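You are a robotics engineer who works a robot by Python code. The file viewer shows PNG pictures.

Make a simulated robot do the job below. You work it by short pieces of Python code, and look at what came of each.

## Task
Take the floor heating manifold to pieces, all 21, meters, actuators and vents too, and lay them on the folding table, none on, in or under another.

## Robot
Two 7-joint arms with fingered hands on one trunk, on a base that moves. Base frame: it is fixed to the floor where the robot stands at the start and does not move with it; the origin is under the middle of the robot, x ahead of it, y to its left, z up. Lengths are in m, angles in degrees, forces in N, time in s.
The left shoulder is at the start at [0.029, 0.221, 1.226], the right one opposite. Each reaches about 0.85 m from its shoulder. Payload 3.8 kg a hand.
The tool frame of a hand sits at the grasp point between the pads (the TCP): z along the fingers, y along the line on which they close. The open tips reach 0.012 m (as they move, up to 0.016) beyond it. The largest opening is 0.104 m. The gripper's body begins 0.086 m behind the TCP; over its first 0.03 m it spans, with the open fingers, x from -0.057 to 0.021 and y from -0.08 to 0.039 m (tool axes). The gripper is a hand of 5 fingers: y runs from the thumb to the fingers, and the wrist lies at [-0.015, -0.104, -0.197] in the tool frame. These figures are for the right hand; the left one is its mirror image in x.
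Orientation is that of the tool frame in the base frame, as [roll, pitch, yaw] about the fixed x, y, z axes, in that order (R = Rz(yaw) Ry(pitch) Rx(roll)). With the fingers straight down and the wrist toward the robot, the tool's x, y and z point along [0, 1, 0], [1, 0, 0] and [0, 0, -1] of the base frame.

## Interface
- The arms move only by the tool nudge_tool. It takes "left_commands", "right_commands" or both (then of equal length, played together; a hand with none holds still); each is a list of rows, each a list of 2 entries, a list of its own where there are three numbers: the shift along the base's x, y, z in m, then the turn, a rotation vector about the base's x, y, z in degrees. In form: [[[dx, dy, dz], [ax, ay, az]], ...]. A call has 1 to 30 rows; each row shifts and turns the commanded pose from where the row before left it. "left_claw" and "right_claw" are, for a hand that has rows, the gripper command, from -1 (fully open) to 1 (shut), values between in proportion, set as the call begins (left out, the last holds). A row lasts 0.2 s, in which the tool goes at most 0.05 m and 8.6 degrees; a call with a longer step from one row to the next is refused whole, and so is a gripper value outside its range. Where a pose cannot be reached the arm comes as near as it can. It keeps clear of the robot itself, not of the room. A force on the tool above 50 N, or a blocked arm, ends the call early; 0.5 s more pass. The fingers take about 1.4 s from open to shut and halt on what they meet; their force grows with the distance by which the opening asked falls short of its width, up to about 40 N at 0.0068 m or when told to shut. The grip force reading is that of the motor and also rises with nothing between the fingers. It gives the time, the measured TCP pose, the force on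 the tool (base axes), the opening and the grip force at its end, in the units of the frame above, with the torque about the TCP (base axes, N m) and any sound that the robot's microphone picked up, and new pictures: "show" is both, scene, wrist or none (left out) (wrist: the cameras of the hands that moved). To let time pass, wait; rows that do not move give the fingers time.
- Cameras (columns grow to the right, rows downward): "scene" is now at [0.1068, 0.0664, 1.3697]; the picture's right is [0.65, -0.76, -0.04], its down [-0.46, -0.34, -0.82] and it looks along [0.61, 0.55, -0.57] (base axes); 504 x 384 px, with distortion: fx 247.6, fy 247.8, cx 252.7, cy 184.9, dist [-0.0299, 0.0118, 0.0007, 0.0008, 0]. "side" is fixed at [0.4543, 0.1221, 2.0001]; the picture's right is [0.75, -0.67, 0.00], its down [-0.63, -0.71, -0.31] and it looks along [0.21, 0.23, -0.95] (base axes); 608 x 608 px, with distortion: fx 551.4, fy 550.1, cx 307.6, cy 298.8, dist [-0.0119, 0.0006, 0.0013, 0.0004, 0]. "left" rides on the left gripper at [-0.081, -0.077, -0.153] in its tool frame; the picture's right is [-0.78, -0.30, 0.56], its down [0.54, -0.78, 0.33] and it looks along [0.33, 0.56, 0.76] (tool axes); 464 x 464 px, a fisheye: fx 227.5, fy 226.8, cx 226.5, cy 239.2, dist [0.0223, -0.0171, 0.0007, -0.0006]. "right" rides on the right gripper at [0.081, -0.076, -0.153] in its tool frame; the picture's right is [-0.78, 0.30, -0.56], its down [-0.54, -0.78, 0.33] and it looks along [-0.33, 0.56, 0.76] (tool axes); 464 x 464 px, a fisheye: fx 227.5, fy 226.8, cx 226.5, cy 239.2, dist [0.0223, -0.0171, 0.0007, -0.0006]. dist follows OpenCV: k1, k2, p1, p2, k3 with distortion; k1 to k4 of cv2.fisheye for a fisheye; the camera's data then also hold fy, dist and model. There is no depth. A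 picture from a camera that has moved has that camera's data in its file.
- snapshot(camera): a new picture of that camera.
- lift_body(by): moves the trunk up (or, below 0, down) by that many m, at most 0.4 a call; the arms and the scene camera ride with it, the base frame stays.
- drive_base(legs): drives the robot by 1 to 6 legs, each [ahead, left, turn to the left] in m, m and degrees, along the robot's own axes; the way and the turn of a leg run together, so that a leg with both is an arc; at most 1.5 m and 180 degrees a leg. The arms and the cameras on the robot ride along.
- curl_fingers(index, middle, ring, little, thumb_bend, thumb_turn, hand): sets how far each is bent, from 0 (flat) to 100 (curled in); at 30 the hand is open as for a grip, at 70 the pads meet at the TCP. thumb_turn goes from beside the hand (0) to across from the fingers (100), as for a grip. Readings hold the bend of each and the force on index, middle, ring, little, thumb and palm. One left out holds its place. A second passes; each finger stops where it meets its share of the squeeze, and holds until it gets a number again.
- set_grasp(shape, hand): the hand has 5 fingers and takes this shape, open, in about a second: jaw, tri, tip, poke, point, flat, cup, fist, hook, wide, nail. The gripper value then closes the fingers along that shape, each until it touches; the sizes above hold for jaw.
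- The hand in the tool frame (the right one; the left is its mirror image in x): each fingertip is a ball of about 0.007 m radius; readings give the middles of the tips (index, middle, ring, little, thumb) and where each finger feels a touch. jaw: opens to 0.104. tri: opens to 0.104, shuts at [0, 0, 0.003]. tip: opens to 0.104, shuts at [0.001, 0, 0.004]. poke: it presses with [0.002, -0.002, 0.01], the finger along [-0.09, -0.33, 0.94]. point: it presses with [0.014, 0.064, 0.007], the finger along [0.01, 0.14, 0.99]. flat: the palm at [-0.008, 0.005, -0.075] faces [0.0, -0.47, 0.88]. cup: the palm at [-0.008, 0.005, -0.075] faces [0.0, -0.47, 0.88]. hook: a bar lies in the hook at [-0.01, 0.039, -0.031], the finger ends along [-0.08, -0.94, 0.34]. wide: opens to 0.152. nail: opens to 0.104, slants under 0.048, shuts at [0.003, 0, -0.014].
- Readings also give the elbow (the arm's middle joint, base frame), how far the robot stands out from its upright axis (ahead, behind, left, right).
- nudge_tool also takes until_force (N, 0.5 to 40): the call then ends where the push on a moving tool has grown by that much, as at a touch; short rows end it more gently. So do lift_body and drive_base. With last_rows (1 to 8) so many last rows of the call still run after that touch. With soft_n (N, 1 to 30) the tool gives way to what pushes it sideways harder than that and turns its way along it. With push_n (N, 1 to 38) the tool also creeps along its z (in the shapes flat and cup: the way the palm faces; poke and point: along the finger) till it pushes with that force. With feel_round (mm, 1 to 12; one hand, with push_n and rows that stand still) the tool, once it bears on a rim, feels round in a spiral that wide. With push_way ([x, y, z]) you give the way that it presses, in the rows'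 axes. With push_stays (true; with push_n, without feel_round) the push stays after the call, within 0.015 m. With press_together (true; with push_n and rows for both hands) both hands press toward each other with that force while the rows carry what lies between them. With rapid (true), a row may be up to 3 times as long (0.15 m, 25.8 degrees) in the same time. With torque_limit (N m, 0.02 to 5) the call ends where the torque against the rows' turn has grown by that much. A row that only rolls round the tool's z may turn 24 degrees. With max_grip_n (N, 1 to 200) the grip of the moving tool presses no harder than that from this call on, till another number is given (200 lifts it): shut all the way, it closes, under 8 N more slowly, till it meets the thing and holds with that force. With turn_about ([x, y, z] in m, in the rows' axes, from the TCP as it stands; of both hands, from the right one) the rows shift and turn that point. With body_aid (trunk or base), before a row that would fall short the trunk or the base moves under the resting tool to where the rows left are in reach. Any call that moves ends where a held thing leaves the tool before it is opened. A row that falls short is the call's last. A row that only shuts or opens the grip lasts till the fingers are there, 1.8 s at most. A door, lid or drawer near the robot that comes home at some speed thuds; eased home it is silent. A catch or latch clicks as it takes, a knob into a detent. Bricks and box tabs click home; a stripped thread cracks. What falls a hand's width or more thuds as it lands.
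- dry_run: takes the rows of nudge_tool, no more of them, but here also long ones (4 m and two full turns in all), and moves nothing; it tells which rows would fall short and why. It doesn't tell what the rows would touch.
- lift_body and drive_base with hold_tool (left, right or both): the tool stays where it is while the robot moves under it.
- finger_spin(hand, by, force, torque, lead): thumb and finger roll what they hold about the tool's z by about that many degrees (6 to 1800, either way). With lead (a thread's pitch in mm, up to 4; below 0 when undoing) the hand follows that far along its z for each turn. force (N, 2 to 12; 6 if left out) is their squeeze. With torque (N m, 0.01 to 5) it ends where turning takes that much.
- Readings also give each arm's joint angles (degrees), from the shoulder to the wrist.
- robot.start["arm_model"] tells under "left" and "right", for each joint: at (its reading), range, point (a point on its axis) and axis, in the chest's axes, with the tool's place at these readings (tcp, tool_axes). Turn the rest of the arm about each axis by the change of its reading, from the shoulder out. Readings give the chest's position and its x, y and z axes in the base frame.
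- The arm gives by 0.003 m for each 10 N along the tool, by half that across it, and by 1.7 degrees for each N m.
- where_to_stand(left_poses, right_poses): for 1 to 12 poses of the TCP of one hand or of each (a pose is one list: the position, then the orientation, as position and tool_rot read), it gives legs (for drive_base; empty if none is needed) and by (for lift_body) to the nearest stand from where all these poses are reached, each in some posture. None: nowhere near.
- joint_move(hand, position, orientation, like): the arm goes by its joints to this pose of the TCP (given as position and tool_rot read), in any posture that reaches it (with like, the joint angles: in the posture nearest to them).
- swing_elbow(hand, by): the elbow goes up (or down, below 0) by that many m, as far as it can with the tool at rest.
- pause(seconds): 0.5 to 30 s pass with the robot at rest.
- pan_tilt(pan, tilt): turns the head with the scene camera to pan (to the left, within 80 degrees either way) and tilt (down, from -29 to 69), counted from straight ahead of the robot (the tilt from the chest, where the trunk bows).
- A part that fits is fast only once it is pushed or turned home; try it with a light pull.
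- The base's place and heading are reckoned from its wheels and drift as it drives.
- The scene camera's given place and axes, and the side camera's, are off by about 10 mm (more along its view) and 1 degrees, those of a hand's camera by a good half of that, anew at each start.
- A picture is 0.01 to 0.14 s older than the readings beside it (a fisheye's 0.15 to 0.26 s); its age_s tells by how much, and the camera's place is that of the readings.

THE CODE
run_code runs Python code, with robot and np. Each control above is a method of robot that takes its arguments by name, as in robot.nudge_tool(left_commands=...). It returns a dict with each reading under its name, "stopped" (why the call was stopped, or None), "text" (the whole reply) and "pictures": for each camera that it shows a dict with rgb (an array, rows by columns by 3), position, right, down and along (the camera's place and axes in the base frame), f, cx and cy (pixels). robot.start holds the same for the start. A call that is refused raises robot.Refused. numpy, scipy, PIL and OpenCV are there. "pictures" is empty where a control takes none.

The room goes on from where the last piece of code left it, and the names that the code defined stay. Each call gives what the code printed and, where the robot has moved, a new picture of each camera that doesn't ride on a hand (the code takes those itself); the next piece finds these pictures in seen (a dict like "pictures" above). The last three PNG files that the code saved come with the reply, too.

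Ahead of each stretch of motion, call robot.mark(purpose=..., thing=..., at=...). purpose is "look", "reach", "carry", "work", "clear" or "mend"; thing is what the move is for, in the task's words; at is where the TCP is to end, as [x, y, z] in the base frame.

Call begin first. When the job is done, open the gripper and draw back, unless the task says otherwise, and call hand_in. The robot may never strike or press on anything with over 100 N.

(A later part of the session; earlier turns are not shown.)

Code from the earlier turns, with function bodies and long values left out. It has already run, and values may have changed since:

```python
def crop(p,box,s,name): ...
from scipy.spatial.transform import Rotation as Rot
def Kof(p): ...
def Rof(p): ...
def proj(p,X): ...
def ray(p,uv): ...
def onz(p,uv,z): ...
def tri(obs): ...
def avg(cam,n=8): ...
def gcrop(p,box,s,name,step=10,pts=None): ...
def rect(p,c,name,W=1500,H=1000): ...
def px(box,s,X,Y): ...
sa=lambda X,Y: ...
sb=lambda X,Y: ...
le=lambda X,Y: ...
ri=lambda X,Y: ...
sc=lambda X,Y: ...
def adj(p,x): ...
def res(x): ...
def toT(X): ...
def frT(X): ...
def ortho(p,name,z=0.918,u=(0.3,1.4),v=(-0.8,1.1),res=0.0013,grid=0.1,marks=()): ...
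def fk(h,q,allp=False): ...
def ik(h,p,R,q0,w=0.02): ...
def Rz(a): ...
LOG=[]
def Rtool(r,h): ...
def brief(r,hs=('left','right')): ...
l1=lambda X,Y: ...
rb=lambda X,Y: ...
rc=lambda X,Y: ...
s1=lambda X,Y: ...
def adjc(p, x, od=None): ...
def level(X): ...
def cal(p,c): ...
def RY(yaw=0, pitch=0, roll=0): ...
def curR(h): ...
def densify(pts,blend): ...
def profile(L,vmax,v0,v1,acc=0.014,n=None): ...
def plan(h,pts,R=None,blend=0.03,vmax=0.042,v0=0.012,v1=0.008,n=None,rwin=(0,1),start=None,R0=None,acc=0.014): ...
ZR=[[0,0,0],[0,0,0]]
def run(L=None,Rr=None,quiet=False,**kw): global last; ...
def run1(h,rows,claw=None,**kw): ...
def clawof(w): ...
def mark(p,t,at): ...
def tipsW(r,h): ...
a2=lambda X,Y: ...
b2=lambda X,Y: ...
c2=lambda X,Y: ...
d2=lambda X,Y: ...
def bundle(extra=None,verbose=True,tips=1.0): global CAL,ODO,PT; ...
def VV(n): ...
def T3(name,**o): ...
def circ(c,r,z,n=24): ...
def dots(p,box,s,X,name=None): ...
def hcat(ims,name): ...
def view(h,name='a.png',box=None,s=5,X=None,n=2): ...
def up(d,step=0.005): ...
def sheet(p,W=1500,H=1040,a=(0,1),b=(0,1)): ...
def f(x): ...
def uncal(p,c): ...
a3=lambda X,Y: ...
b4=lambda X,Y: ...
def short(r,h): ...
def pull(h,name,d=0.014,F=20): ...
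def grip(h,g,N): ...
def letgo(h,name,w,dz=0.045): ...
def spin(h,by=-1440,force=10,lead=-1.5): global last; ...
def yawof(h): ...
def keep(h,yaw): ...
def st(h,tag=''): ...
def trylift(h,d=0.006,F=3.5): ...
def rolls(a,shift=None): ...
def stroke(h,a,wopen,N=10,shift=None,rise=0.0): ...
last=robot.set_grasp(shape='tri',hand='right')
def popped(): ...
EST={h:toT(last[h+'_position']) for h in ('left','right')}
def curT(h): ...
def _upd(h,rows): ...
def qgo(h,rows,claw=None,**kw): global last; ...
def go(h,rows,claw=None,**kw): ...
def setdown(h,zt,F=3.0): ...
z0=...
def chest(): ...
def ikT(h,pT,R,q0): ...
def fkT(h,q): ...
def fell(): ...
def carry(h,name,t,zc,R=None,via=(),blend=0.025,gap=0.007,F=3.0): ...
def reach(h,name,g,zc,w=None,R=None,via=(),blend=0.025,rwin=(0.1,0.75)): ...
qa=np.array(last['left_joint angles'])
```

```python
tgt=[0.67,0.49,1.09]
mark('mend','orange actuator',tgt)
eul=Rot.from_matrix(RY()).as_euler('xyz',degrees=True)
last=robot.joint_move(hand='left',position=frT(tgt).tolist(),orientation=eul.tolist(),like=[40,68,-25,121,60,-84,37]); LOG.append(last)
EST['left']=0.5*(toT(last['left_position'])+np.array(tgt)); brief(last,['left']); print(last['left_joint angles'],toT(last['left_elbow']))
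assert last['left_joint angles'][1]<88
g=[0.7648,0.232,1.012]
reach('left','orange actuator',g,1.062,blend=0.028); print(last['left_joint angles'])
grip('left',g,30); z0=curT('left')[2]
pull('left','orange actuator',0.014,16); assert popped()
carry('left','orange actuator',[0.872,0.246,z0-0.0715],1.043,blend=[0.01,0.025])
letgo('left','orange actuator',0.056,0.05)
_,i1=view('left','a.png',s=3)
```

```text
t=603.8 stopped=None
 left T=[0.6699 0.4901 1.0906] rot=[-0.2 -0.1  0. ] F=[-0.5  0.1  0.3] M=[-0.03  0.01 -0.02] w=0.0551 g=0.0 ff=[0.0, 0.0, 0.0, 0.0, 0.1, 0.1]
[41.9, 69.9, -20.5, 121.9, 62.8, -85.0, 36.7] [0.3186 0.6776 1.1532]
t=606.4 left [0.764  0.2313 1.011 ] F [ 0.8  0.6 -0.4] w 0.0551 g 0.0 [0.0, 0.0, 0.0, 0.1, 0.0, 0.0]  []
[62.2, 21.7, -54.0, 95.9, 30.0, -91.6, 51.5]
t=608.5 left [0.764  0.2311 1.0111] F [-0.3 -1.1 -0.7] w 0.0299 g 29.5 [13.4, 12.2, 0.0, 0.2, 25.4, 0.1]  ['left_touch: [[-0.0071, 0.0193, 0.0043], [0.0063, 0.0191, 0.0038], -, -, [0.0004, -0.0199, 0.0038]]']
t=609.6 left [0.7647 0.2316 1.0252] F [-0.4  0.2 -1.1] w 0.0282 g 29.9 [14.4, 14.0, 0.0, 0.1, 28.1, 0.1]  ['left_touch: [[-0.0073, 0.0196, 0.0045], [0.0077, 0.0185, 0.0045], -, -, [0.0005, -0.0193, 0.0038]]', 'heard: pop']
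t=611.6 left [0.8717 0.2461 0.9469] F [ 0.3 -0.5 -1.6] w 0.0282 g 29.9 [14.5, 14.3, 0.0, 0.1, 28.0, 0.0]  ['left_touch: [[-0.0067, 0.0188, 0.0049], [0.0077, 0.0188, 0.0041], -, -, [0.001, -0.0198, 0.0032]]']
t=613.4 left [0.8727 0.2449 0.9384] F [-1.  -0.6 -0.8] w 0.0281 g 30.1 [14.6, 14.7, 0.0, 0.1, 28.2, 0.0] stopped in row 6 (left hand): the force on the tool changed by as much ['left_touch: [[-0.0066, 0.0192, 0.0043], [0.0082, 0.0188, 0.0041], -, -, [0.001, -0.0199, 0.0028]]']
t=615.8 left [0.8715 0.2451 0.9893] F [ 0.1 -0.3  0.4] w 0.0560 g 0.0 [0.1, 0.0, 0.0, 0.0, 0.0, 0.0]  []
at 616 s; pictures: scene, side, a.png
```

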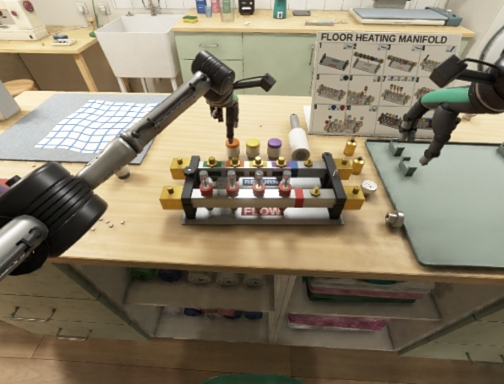

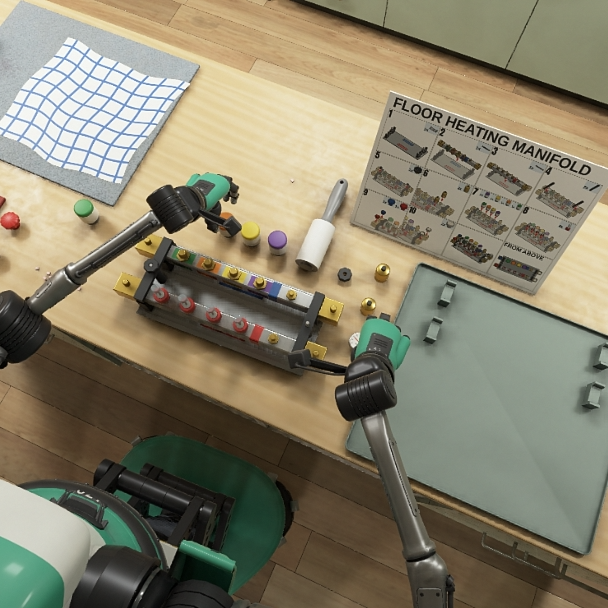

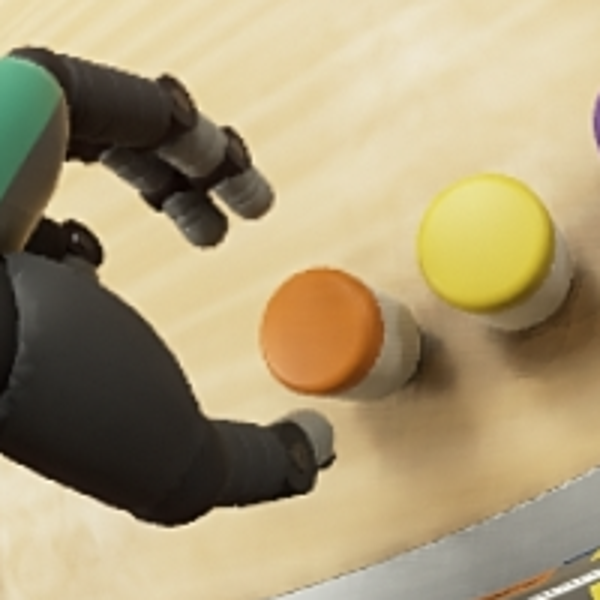

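```python
print(toT(last['left_elbow']))
g=[0.6685,0.2883,0.9865]
reach('left','flow meter 1',g,1.058,w=0.046,blend=0.022); print(last['left_joint angles'],toT(last['left_elbow']))
_,i0=view('left',None,s=2.6)
grip('left',g,30); z0=curT('left')[2]; _,i1=view('left',None,s=2.6)
pull('left','flow meter 1',0.014,16); _,i2=view('left',None,s=2.6); hcat([i0,i1,i2],'a.png')
```

```text
[0.5007 0.4451 1.1192]
t=618.4 left [0.6685 0.2889 0.9866] F [-0.4 -0.1  0.3] w 0.0454 g 0.1 [0.0, 0.0, 0.0, 0.0, 0.0, 0.0]  []
[48.0, 37.8, -49.4, 121.9, 29.6, -95.4, 56.6] [0.4139 0.5673 1.0645]
t=620.3 left [0.6692 0.29   0.9857] F [ 0.2 -1.1  0.1] w 0.0177 g 26.1 [11.7, 12.1, 0.0, 0.1, 21.4, 0.0]  ['left_touch: [[-0.007, 0.0106, 0.0035], [0.0066, 0.0098, 0.004], -, -, [-0.0027, -0.0151, 0.0016]]']
t=621.5 left [0.6684 0.2886 1.0002] F [ 0.9 -0.2 -0.2] w 0.0155 g 21.0 [11.1, 10.2, 0.0, 0.0, 19.1, 0.1]  ['left_touch: [[-0.0076, 0.0108, 0.0041], [0.0049, 0.0086, 0.004], -, -, [-0.0036, -0.015, 0.0022]]', 'heard: pop']
at 622 s; pictures: scene, side, a.png
```

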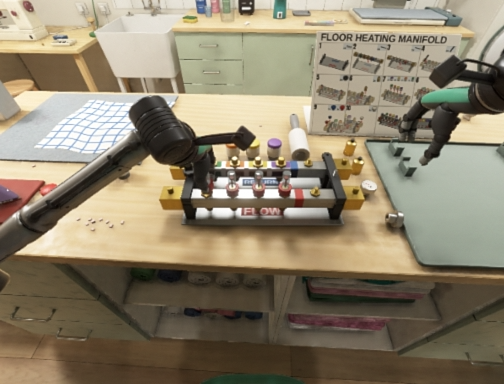

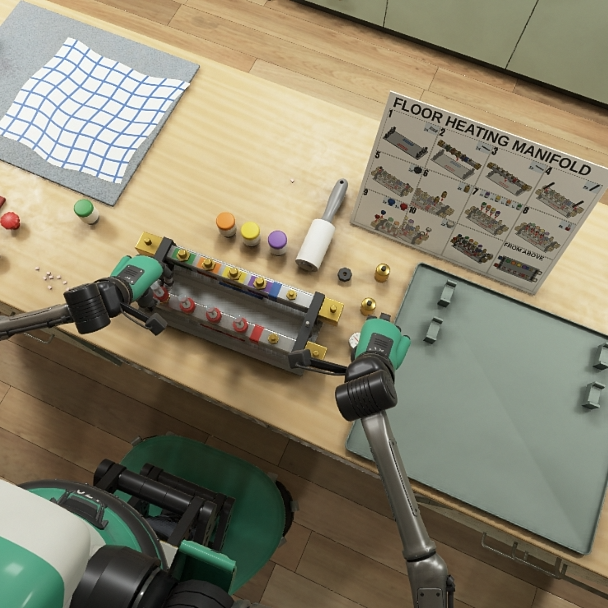

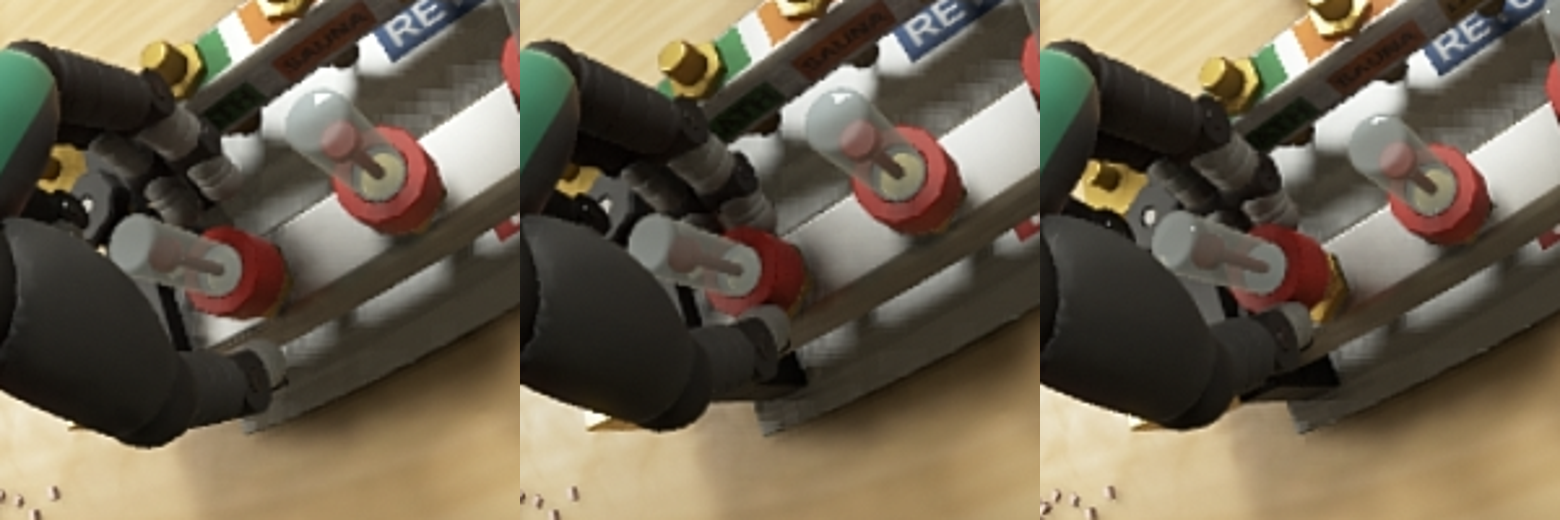

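```python
carry('left','flow meter 1',[0.795,0.602,0.9145],1.028,blend=[0.01,0.045]); print(last['left_joint angles'],toT(last['left_elbow']))
_,i1=view('left',None,s=3)
letgo('left','flow meter 1',0.046,0.07)
_,i2=view('left',None,s=3); hcat([i1,i2],'a.png')
```

```text
t=624.8 left [0.7971 0.6039 0.92  ] F [ 0.4 -0.5 -0.3] w 0.0163 g 20.5 [14.2, 7.5, 0.0, 0.0, 15.4, 0.0]  ['left_touch: [[-0.0093, 0.0157, 0.0037], [0.0063, 0.0069, 0.003], -, -, [-0.0037, -0.011, 0.0019]]']
t=626.5 left [0.7949 0.6028 0.9148] F [-0.6  1.3  0.9] w 0.0109 g 28.5 [19.7, 5.7, 0.0, 0.1, 23.7, 0.1] stopped in row 5 (left hand): the force on the tool changed by as much ['left_touch: [[-0.0101, 0.0138, 0.0052], [0.0062, 0.0022, 0.0015], -, -, [-0.0028, -0.0112, 0.0023]]']
[41.8, 53.9, -31.7, 78.0, 55.0, -58.3, 8.8] [0.364  0.6368 1.0977]
t=629.1 left [0.7952 0.6016 0.9836] F [-0.1 -0.   0.2] w 0.0453 g 0.0 [0.1, 0.1, 0.1, 0.1, 0.0, 0.1]  []
at 629 s; pictures: scene, side, a.png
```

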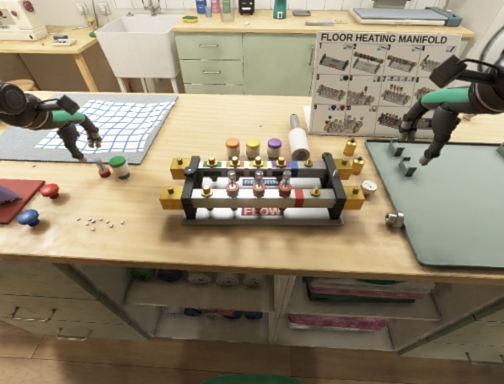

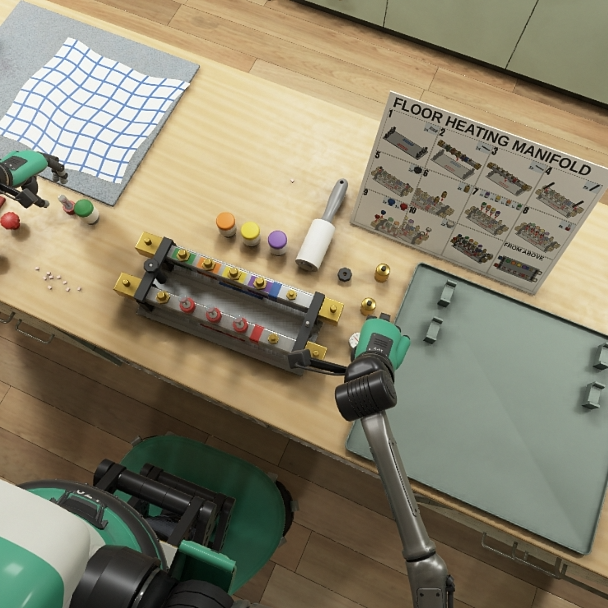

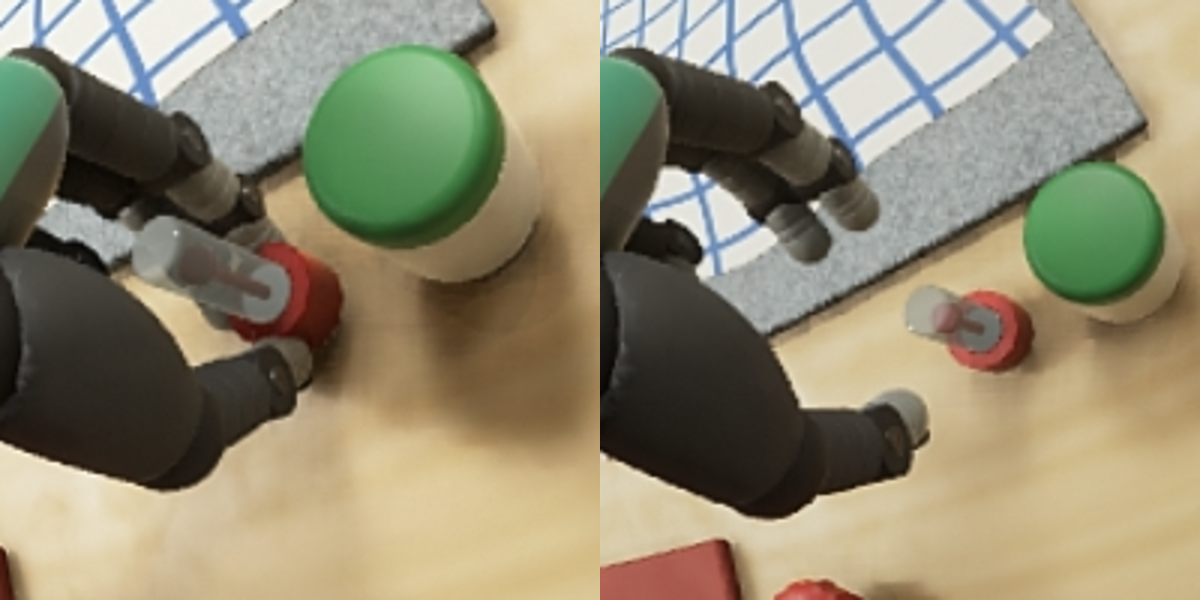

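```python
def carry(h,name,t,zc,R=None,via=(),blend=0.025,gap=0.007,F=3.0,**kw):
    c=curT(h); t=np.array(t,float); mark('carry',name,t)
    pts=([[c[0],c[1],zc]] if c[2]<zc-0.003 else [])+list(via)+[[t[0],t[1],zc],t+[0,0,gap]]
    rows=plan(h,pts,RY() if R is None else R,blend=blend,v1=0.005,rwin=(0.1,0.8))
    d=robot.dry_run(**{h+'_commands':rows})['text']; assert d.startswith('every row'),d
    r=go(h,rows,**kw)
    assert not r['stopped'] and not fell() and r[h+'_finger forces'][4]>2
    return setdown(h,t[2],F)
def meter(nm,g,t,bl=0.045):
    reach('left',nm,g,1.056,blend=[0.04,0.02])
    grip('left',g,24); z0=curT('left')[2]
    pull('left',nm,0.014,16); assert popped()
    carry('left',nm,[t[0],t[1],z0-0.0715],1.028,blend=[0.01,bl],max_grip_n=10)
    a=view('left',None,s=2)[1]
    letgo('left',nm,0.046,0.07)
    return [a,view('left',None,s=2)[1]]
ims=meter('flow meter 2',[0.668,0.2325,0.9862],[0.795,0.648]); hcat(ims,'a.png')
```

```text
t=632.5 left [0.6683 0.2331 0.9864] F [ 0.3 -0.9  0.4] w 0.0453 g 0.0 [0.0, 0.0, 0.0, 0.0, 0.0, 0.0]  []
t=634.4 left [0.6689 0.2335 0.9858] F [1.8 0.7 0.8] w 0.0181 g 21.8 [10.0, 6.8, 0.0, 0.1, 14.5, 0.0]  ['left_touch: [[-0.0076, 0.0112, 0.004], [0.0069, 0.0102, 0.0027], -, -, [-0.0014, -0.0147, 0.0024]]']
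t=635.5 left [0.67   0.2323 1.0006] F [-0.5  0.1 -0.5] w 0.0175 g 16.6 [9.7, 5.9, 0.0, 0.0, 14.8, 0.0]  ['left_touch: [[-0.0081, 0.0107, 0.0035], [0.0072, 0.0106, 0.0024], -, -, [-0.0021, -0.014, 0.0037]]', 'heard: pop']
t=639.0 left [0.7933 0.6485 0.9212] F [-0.8 -0.2  0.1] w 0.0175 g 7.3 [4.7, 1.8, 0.0, 0.1, 5.9, 0.0]  ['left_touch: [[-0.0085, 0.0107, 0.0039], [0.0058, 0.0098, 0.0038], -, -, [-0.0019, -0.0153, 0.003]]']
t=640.7 left [0.795  0.6467 0.915 ] F [1.  0.3 1. ] w 0.0173 g 8.1 [5.6, 1.8, 0.1, 0.1, 7.1, 0.0] stopped in row 6 (left hand): the force on the tool changed by as much ['left_touch: [[-0.0077, 0.012, 0.0051], [0.0078, 0.0089, 0.0029], -, -, [-0.0017, -0.0137, 0.0022]]']
t=643.2 left [0.7954 0.6482 0.9839] F [ 0.7 -0.1  0.3] w 0.0462 g 0.0 [0.0, 0.0, 0.0, 0.0, 0.1, 0.0]  []
at 643 s; pictures: scene, side, a.png
```

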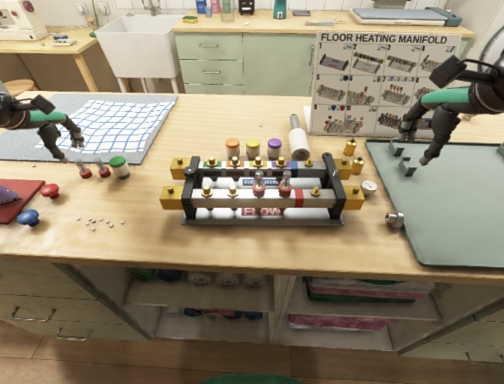

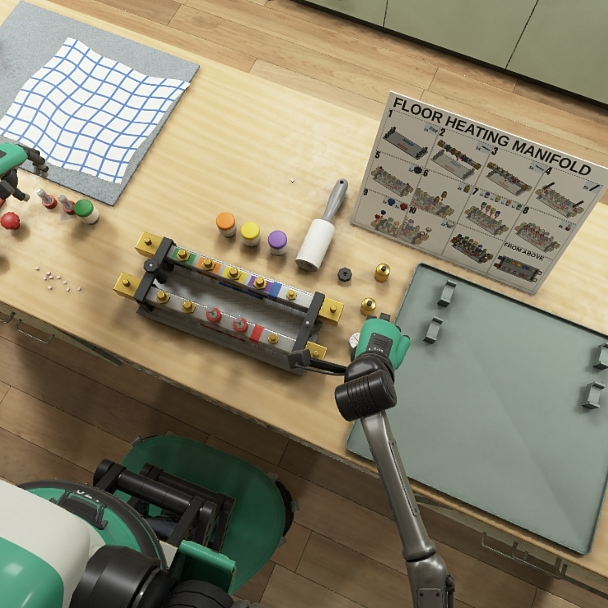

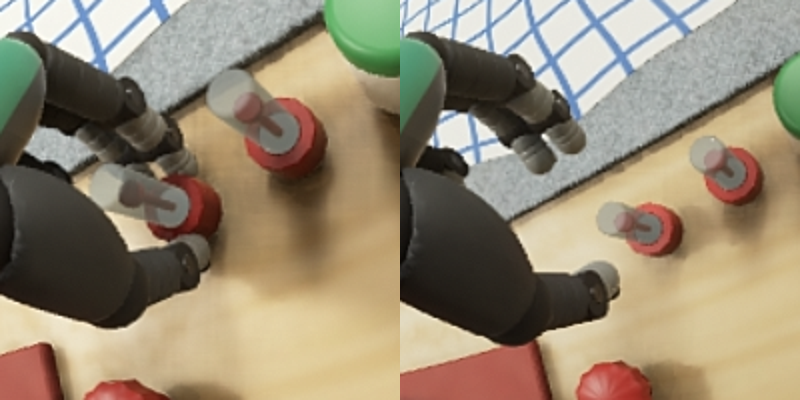

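```python
ims=meter('flow meter 3',[0.6685,0.1755,0.9862],[0.795,0.698])
ims+=meter('flow meter 4',[0.6685,0.1195,0.9862],[0.872,0.302],0.035); hcat(ims,'a.png')
```

```text
t=647.2 left [0.6707 0.1759 0.9854] F [ 0.4 -0.2  0.3] w 0.0462 g 0.0 [0.1, 0.0, 0.0, 0.1, 0.1, 0.0]  []
t=649.5 left [0.6683 0.1741 0.9842] F [-0.9 -1.5  0.5] w 0.0162 g 23.6 [11.2, 8.4, 0.0, 0.0, 21.0, 0.0]  ['left_touch: [[-0.0077, 0.0105, 0.0044], [0.0083, 0.0122, 0.0029], -, -, [0.001, -0.0129, 0.0034]]']
t=650.5 left [0.6688 0.1764 0.9988] F [-0.5  0.1  0.3] w 0.0162 g 23.9 [10.2, 11.8, 0.0, 0.0, 21.6, 0.1]  ['left_touch: [[-0.0077, 0.0103, 0.0046], [0.0092, 0.0126, 0.0031], -, -, [0.0031, -0.013, 0.0035]]', 'heard: pop']
t=654.7 left [0.7952 0.6988 0.9206] F [-0.1  0.2  0.2] w 0.0176 g 10.3 [5.9, 4.2, 0.0, 0.0, 7.9, 0.0]  ['left_touch: [[-0.0077, 0.0095, 0.0037], [0.0071, 0.0115, 0.003], -, -, [0.0014, -0.0138, 0.0028]]']
t=656.5 left [0.7939 0.6977 0.9126] F [ 0.1 -0.2  0.8] w 0.0176 g 9.6 [6.2, 4.9, 0.0, 0.1, 8.9, 0.1] stopped in row 6 (left hand): the force on the tool changed by as much ['left_touch: [[-0.0065, 0.0107, 0.0035], [0.007, 0.0118, 0.0028], -, -, [0.0023, -0.013, 0.0028]]']
t=659.0 left [0.7941 0.6978 0.9831] F [-0.8 -0.8 -0.3] w 0.0474 g 0.0 [0.1, 0.0, 0.0, 0.0, 0.1, 0.0]  []
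t=663.4 left [0.6682 0.1188 0.9845] F [-0.5 -0.1  0.5] w 0.0474 g 0.1 [0.0, 0.0, 0.0, 0.0, 0.0, 0.1]  []
t=665.5 left [0.6681 0.1185 0.9844] F [ 0.4  0.1 -0.8] w 0.0184 g 24.0 [10.4, 11.9, 0.0, 0.0, 20.3, 0.0]  ['left_touch: [[-0.007, 0.0111, 0.0031], [0.007, 0.0124, 0.0042], -, -, [0.001, -0.0136, 0.0023]]']
t=666.5 left [0.668  0.1207 0.9983] F [-0.2  0.2  0.4] w 0.0175 g 23.6 [8.6, 11.8, 0.0, 0.0, 20.5, 0.1]  ['left_touch: [[-0.005, 0.0098, 0.0024], [0.0094, 0.0116, 0.004], -, -, [-0.0004, -0.0122, 0.0012]]', 'heard: pop']
t=669.6 left [0.8737 0.301  0.9211] F [ 0.3  0.4 -0.4] w 0.0197 g 10.0 [3.0, 6.7, 0.1, 0.0, 8.8, 0.0]  ['left_touch: [[-0.0051, 0.0095, 0.0031], [0.0079, 0.0128, 0.0046], -, -, [0.0005, -0.0135, 0.0028]]']
t=671.3 left [0.872  0.301  0.9127] F [-0.2 -0.4  1.7] w 0.0191 g 10.0 [1.7, 6.8, 0.0, 0.0, 8.1, 0.1] stopped in row 6 (left hand): the force on the tool changed by as much ['left_touch: [[-0.0046, 0.0092, 0.0036], [0.0082, 0.0127, 0.0039], -, -, [0.001, -0.0131, 0.0033]]']
t=673.8 left [0.8727 0.3034 0.9818] F [ 0.2 -0.1  0. ] w 0.0468 g 0.0 [0.0, 0.0, 0.1, 0.0, 0.1, 0.1]  []
at 674 s; pictures: scene, side, a.png
```

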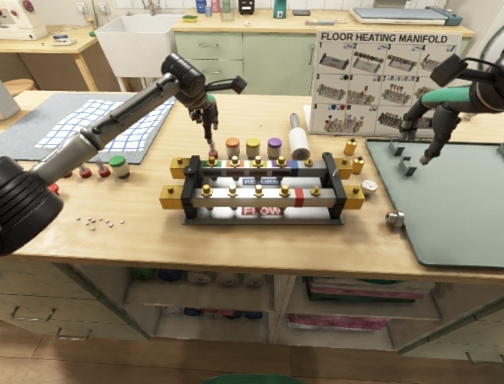

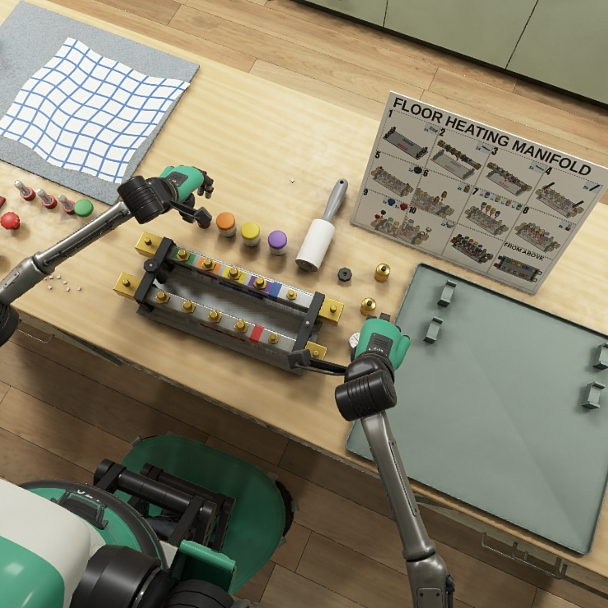

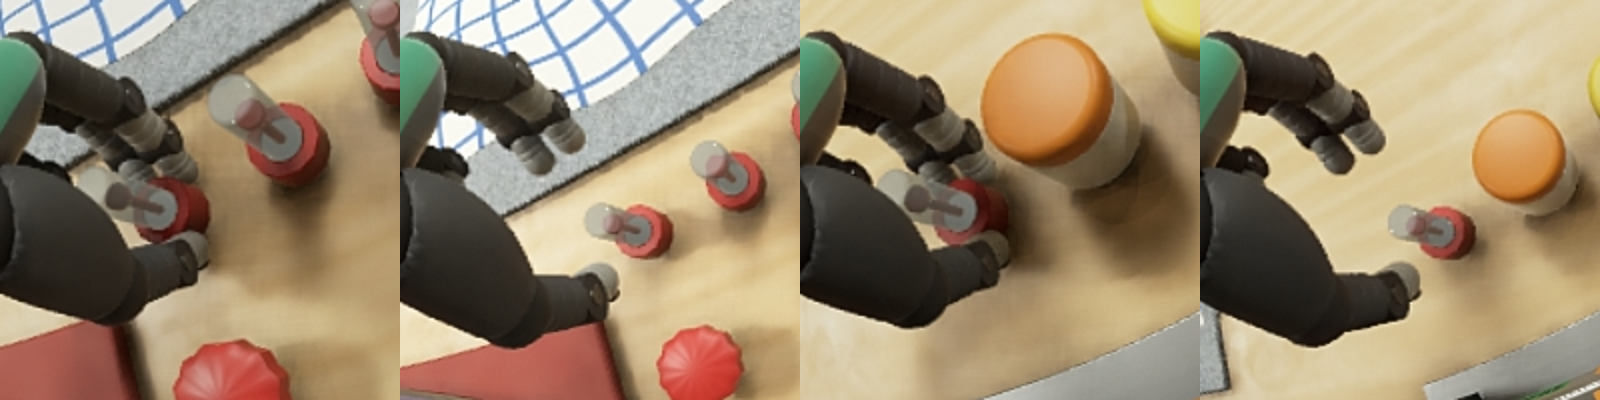

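```python
g=np.array([0.7166,0.3308,0.9935])
mark('reach','left thumb nut',g)
last=robot.set_grasp(shape='tip',hand='left'); print(last['left_fingertips'])
c=curT('left')
rows=plan('left',[[c[0],c[1],1.03],[g[0],g[1],1.03],g],RY(-105),blend=0.025,v1=0.004,rwin=(0.05,0.85))
print(len(rows),robot.dry_run(left_commands=rows+rolls(180))['text'][:300] if len(rows)+len(rolls(180))<=30 else 'long')
```

```text
[[0.0, 0.0574, 0.0031], [0.0088, -0.0029, -0.0445], [0.0258, -0.0068, -0.0554], [0.0359, -0.0076, -0.0618], [0.0001, -0.0591, 0.0013]]
19 every row is in reach
left fingertips at the last pose, as now bent (base frame): [[0.473, 0.678, 0.991], [0.478, 0.616, 1.039], [0.463, 0.609, 1.049], [0.452, 0.606, 1.056], [0.498, 0.564, 0.992]]
at 675 s; pictures: scene, side
```

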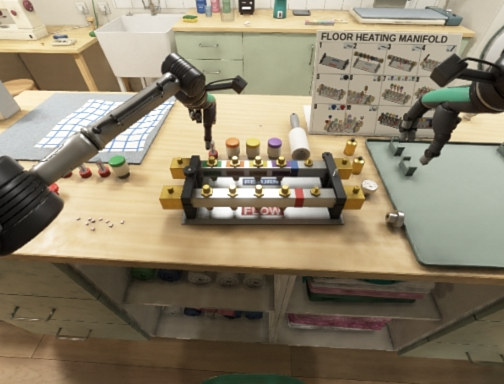

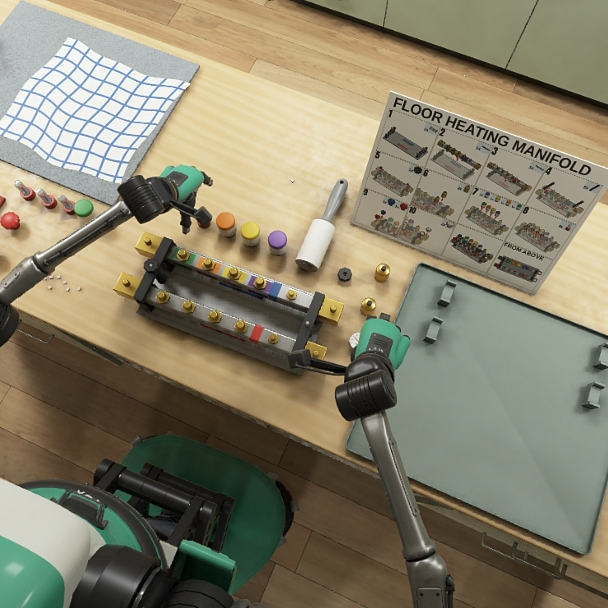

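```python
go('left',rows,clawof(0.04)); assert not last['stopped'] and not fell()
print(last['left_joint angles'],toT(last['left_elbow']))
grip('left',g,25); print(last['left_fingertips']); _,i1=view('left',None,s=2.6)
mark('work','left thumb nut',[0.7168,0.331,1.001])
r=qgo('left',[[[0,0,0],[0,0,7]]]*4,torque_limit=0.7); st('left'); assert not r['stopped']
_,i2=view('left',None,s=2.6)
r=qgo('left',rolls(152),torque_limit=0.7); st('left'); print(last['left_joint angles'],toT(last['left_elbow']),fell())
_,i3=view('left',None,s=2.6); hcat([i1,i2,i3],'a.png')
```

```text
t=678.8 left [0.716  0.3307 0.9949] F [0.5 0.7 0.4] w 0.0412 g 0.1 [0.1, 0.0, 0.1, 0.0, 0.0, 0.1]  []
[65.9, 34.6, -50.0, 74.5, 97.4, -93.8, -70.7] [0.4602 0.5537 1.1243]
t=680.7 left [0.7159 0.3304 0.995 ] F [-0.9 -1.  -0.1] w 0.0209 g 24.8 [22.8, 0.0, 0.0, 0.1, 22.4, 0.1]  ['left_touch: [[-0.0002, 0.0133, 0.0037], -, -, -, [0.0001, -0.0154, 0.0039]]']
[[-0.0008, 0.016, 0.0039], [0.0085, -0.0027, -0.055], [0.0253, -0.007, -0.0633], [0.0362, -0.0068, -0.0677], [0.0003, -0.0192, 0.0034]]
 t=681.9 [0.7162 0.3305 0.9946] yaw -77 F [-0.2 -0.4 -0.4] Mz -0.07 w 0.0209 [23.1, 0.0, 0.0, 0.1, 22.8, 0.0]  []
 t=683.9 [0.716  0.3306 0.9946] yaw 75 F [-1.3  2.3  1.8] Mz -0.08 w 0.0202 [23.8, 0.0, 0.0, 0.0, 22.3, 0.0]  []
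[89.2, 27.1, -89.9, 91.1, 59.3, -115.1, 133.6] [0.502  0.5141 1.2059] False
at 684 s; pictures: scene, side, a.png
```

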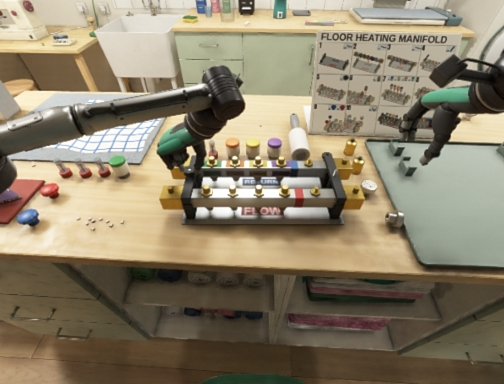

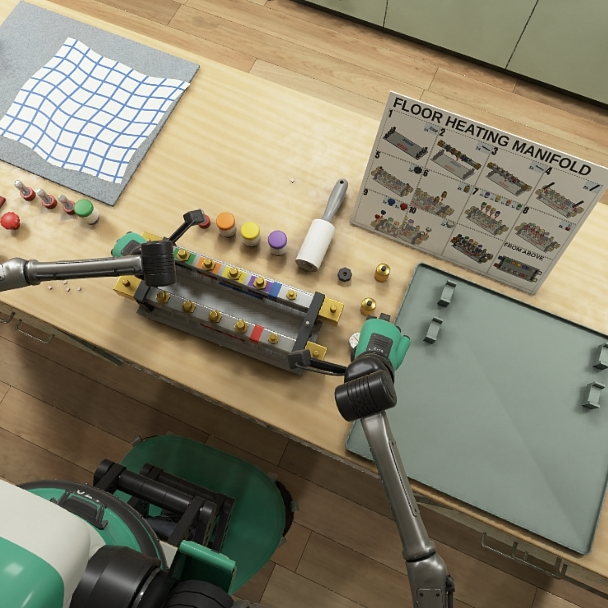

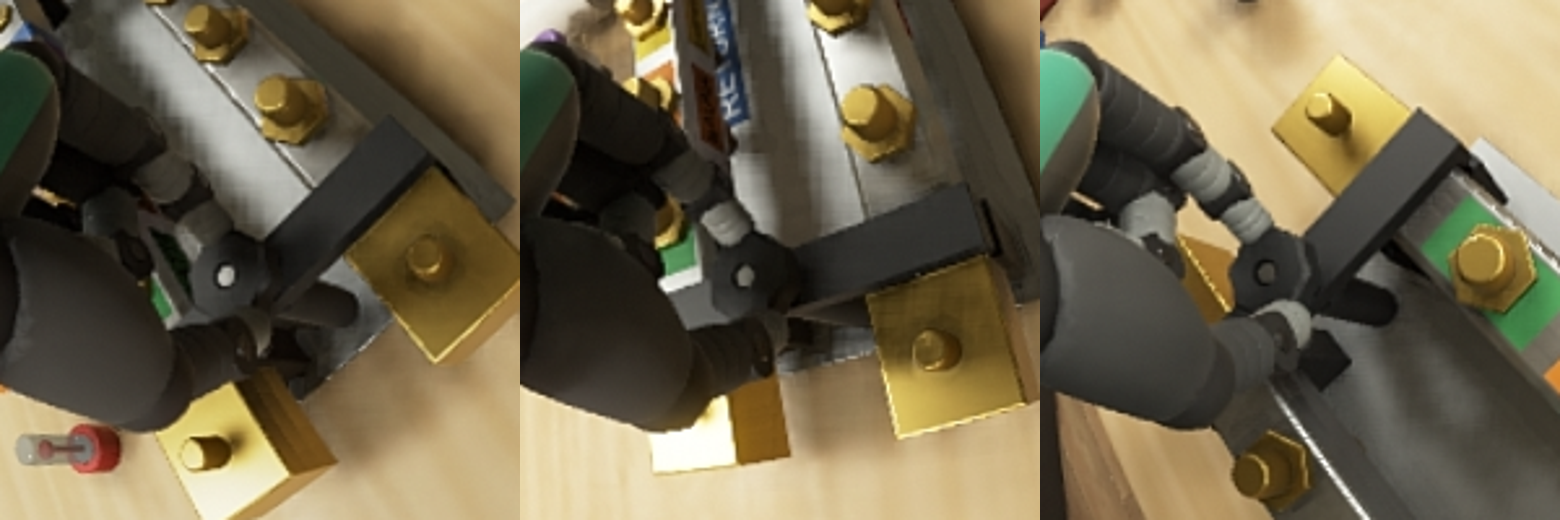

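```python
def stroke2(h,a,back,wopen,N=10,rise=0.0):
    qgo(h,[ZR]+rolls(-back),clawof(wopen)); assert not last['stopped'] and not fell(),last['text'][-300:]
    qgo(h,[ZR]+rolls(a,[0,0,rise]),1,max_grip_n=N); st(h); assert not last['stopped'] and not fell(),last['text'][-300:]
    assert last[h+'_gripper_width']>0.016
print(robot.dry_run(left_commands=rolls(-195)+rolls(180))['text'][:60])
stroke2('left',180,195,0.037,10,0.0004)
for i in range(3): stroke2('left',180,180,0.037,10,0.0005)
print(last['left_joint angles'],toT(last['left_elbow']))
_,i1=view('left','a.png',box=(180,240,280,340),s=8)
```

```text
every row is in reach
left fingertips at the last pose, as n
 t=690.6 [0.7168 0.3311 0.9951] yaw 60 F [1.8 1.4 1.3] Mz -0.02 w 0.0224 [10.6, 0.0, 0.0, 0.0, 8.2, 0.1]  []
 t=697.9 [0.7168 0.3316 0.9952] yaw 60 F [1.9 3.2 1.4] Mz -0.03 w 0.0220 [10.5, 0.0, 0.0, 0.0, 8.1, 0.0]  []
 t=704.7 [0.7171 0.3313 0.9954] yaw 60 F [-0.1  3.3  0.2] Mz -0.03 w 0.0213 [11.2, 0.1, 0.0, 0.1, 8.3, 0.0]  []
 t=711.5 [0.7165 0.3307 0.9956] yaw 60 F [1.8 1.3 2.7] Mz -0.05 w 0.0218 [10.4, 0.0, 0.0, 0.1, 7.9, 0.1]  []
[91.7, 31.5, -92.7, 98.3, 56.9, -108.1, 123.0] [0.4953 0.5365 1.2154]
at 712 s; pictures: scene, side, a.png
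```

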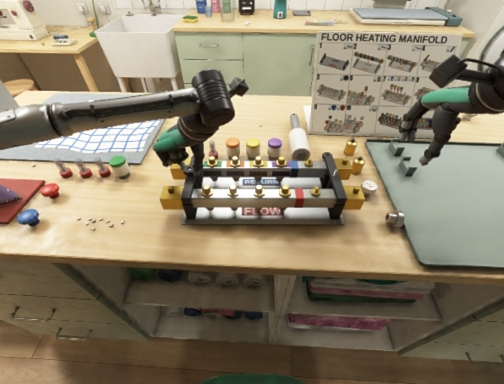

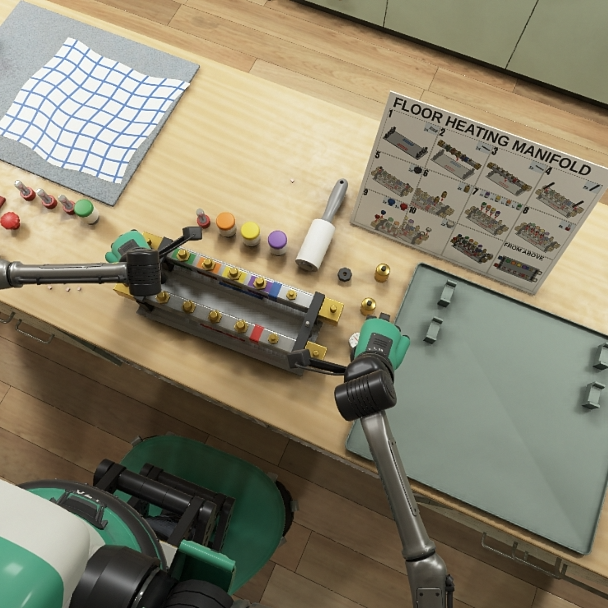

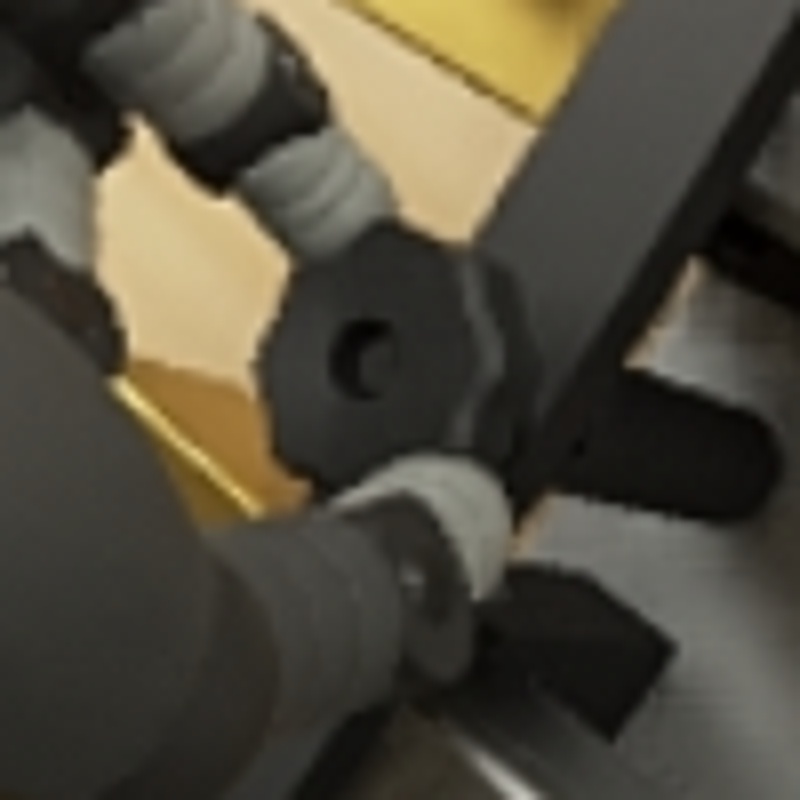

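```python
for i in range(4): stroke2('left',180,180,0.037,10,0.0007)
free=trylift('left',0.008)
for i in range(2):
    if free: break
    stroke2('left',180,180,0.037,10,0.0003); free=trylift('left',0.008)
print(free); _,i1=view('left','a.png',box=(180,240,280,340),s=8)
```

```text
t=718.5 [0.7167 0.3308 0.9966] yaw 60 F [-0.   1.5  0.6] Mz -0.02 w 0.0216 [11.0, 0.0, 0.0, 0.1, 8.4, 0.1]  []
 t=725.6 [0.7165 0.331  0.9972] yaw 60 F [2.1 1.7 0.1] Mz -0.07 w 0.0254 [9.8, 0.0, 0.0, 0.0, 7.3, 0.1]  []
 t=732.4 [0.7163 0.3306 0.9983] yaw 60 F [-0.2  1.7  1.7] Mz -0.03 w 0.0227 [10.7, 0.0, 0.0, 0.0, 9.1, 0.0]  []
 t=739.3 [0.7162 0.3309 0.999 ] yaw 60 F [1.5 2.4 0.2] Mz 0.01 w 0.0213 [11.3, 0.1, 0.1, 0.0, 9.0, 0.0]  []
lift t=740.5 [0.7162 0.331  1.0068] yaw 60 F [ 0.7  2.2 -0.7] Mz 0.01 w 0.0208 [10.8, 0.0, 0.0, 0.0, 8.0, 0.1]  []
True
at 740 s; pictures: scene, side, a.png
```

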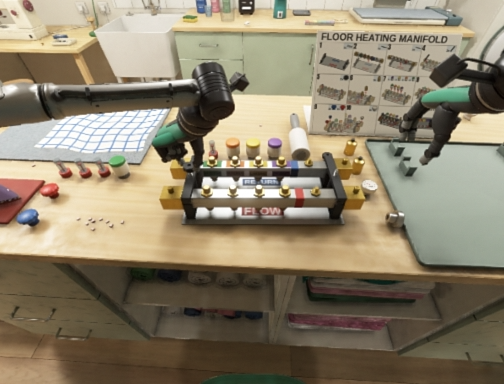

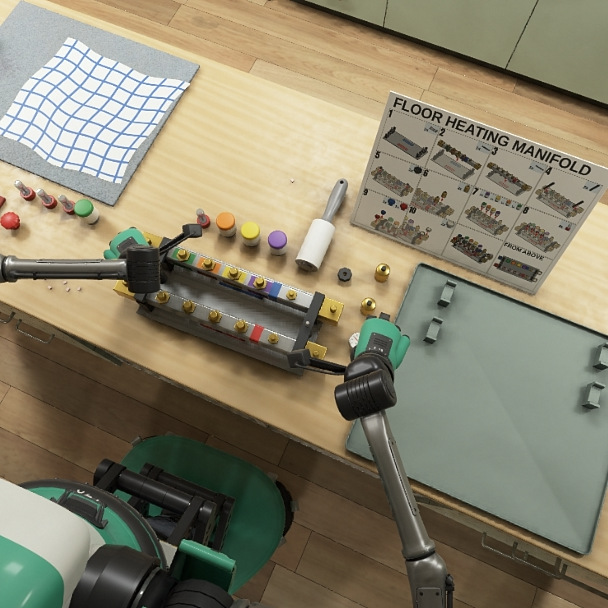

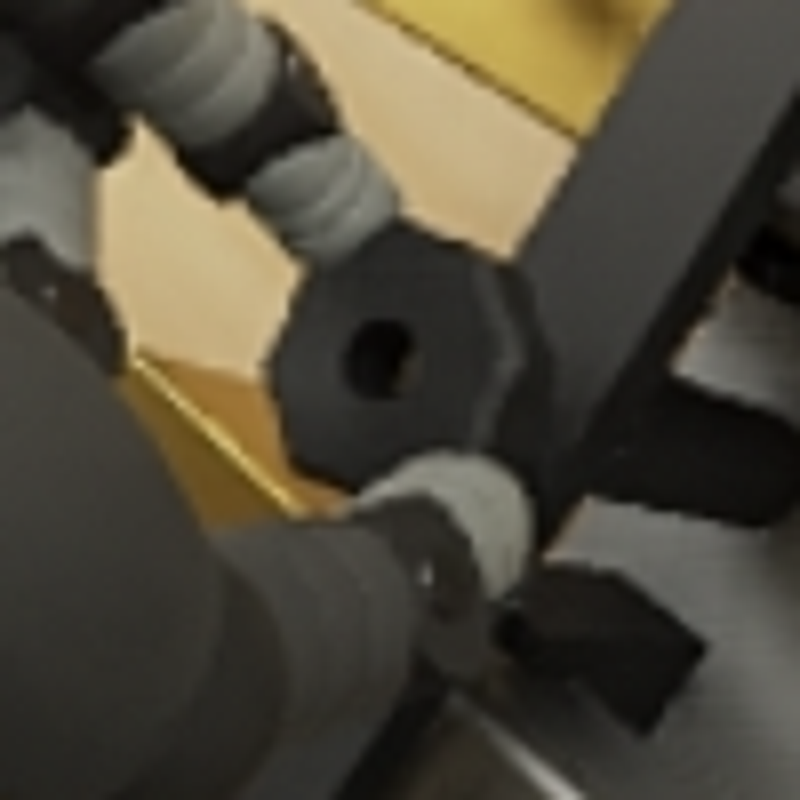

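```python
t=[0.607,0.622,0.9178]
mark('carry','left thumb nut',t)
r=go('left',[[frT([0,0.0004,0.004]).tolist(),[0,0,0]]]*2,until_force=5); assert not r['stopped']
carry('left','left thumb nut',t,1.03,R=keep('left',-25),blend=[0.01,0.045]); print(last['left_joint angles'],toT(last['left_elbow']))
_,i1=view('left',None,s=3)
letgo('left','left thumb nut',0.042,0.04)
_,i2=view('left',None,s=3); hcat([i1,i2],'a.png')
```

```text
t=741.4 left [0.7164 0.3309 1.0158] F [ 0.2 -0.1 -0.6] w 0.0195 g 9.7 [9.4, 0.1, 0.0, 0.0, 9.5, 0.1]  ['left_touch: [[-0.0007, 0.0121, 0.0039], -, -, -, [-0.0009, -0.016, 0.0028]]']
t=745.2 left [0.6063 0.6221 0.9239] F [-0.9 -0.7  0. ] w 0.0193 g 10.0 [9.4, 0.1, 0.0, 0.1, 9.4, 0.0]  ['left_touch: [[-0.0012, 0.0117, 0.0047], -, -, -, [-0.0003, -0.0157, 0.0032]]']
t=746.8 left [0.6063 0.6238 0.9185] F [-0.5  0.1  0.3] w 0.0195 g 10.1 [9.9, 0.0, 0.0, 0.0, 9.9, 0.0] stopped in row 6 (left hand): the force on the tool changed by as much ['left_touch: [[-0.0011, 0.0113, 0.004], -, -, -, [-0.0009, -0.0151, 0.003]]']
[98.5, 100.8, -111.7, 108.9, 98.5, -38.9, -24.5] [0.2037 0.6996 1.2083]
t=748.9 left [0.6052 0.6214 0.9577] F [ 1.2 -0.5 -0.4] w 0.0430 g 0.1 [0.0, 0.1, 0.0, 0.1, 0.0, 0.0]  []
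at 749 s; pictures: scene, side, a.png
```

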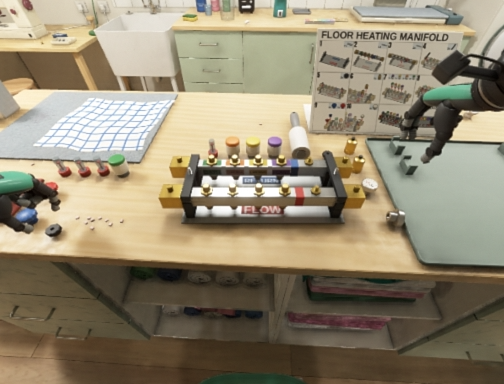

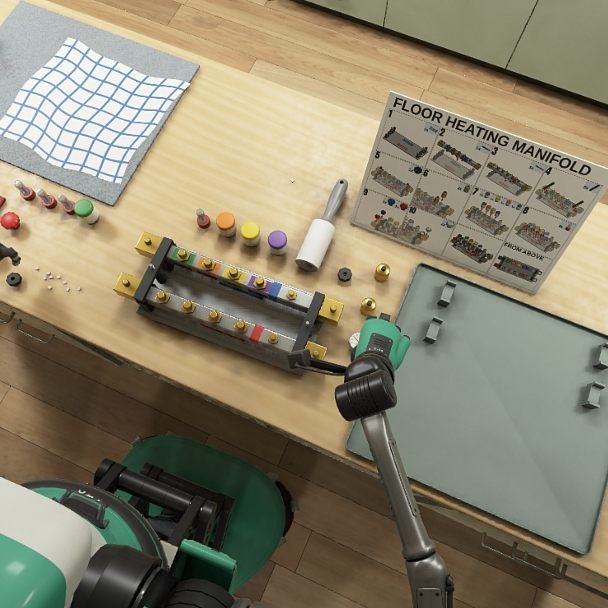

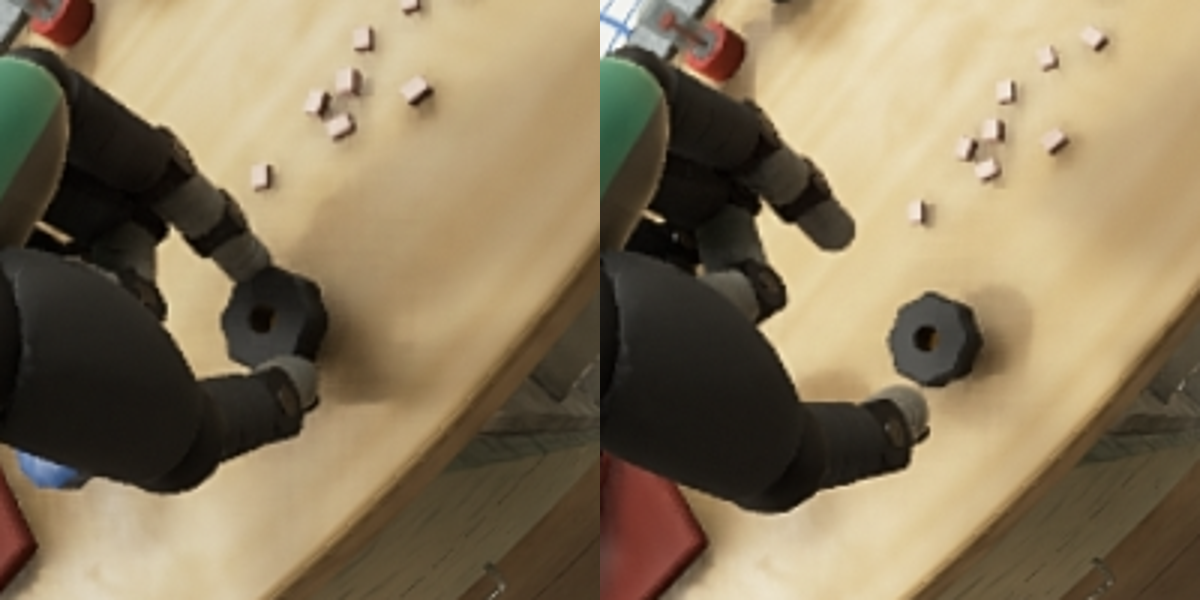

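```python
T3('back inner',right3=a3(641,43),right4=b4(521,236),right2=b2(535,276)); T3('back outer',right3=a3(722,107),right4=b4(553,265),right2=b2(604,325))
T3('front inner',right3=a3(289,738),right4=b4(301,445),right2=b2(232,853)); T3('front outer',right3=a3(424,797),right4=b4(372,492),right2=b2(331,898))
def boxpts(u,v,z,n=8):
    o=[]
    for a in np.linspace(0,1,n):
        for i in range(2):
            for j in range(2):
                o+=[[u[0]+a*(u[1]-u[0]),v[i],z[j]],[u[i],v[0]+a*(v[1]-v[0]),z[j]]]
    return frT(o)
Xc=boxpts((0.647,0.787),(-0.008,0.0115),(0.968,0.9765))
hcat([dots(VV('right4'),(85,85,235,245),5,Xc),dots(VV('right3'),(130,170,250,330),5,Xc)],'a.png')
pl=cal(avg('left',4),'left'); dots(pl,(260,20,464,260),5,None,'b.png')
```

```text
back inner [0.7881 0.0115 0.9756] 0.9
back outer [ 0.7856 -0.0066  0.9781] 0.4
front inner [0.6481 0.0115 0.9753] 0.8
front outer [ 0.6494 -0.0078  0.9768] 1.6
at 749 s; pictures: a.png, b.png
```

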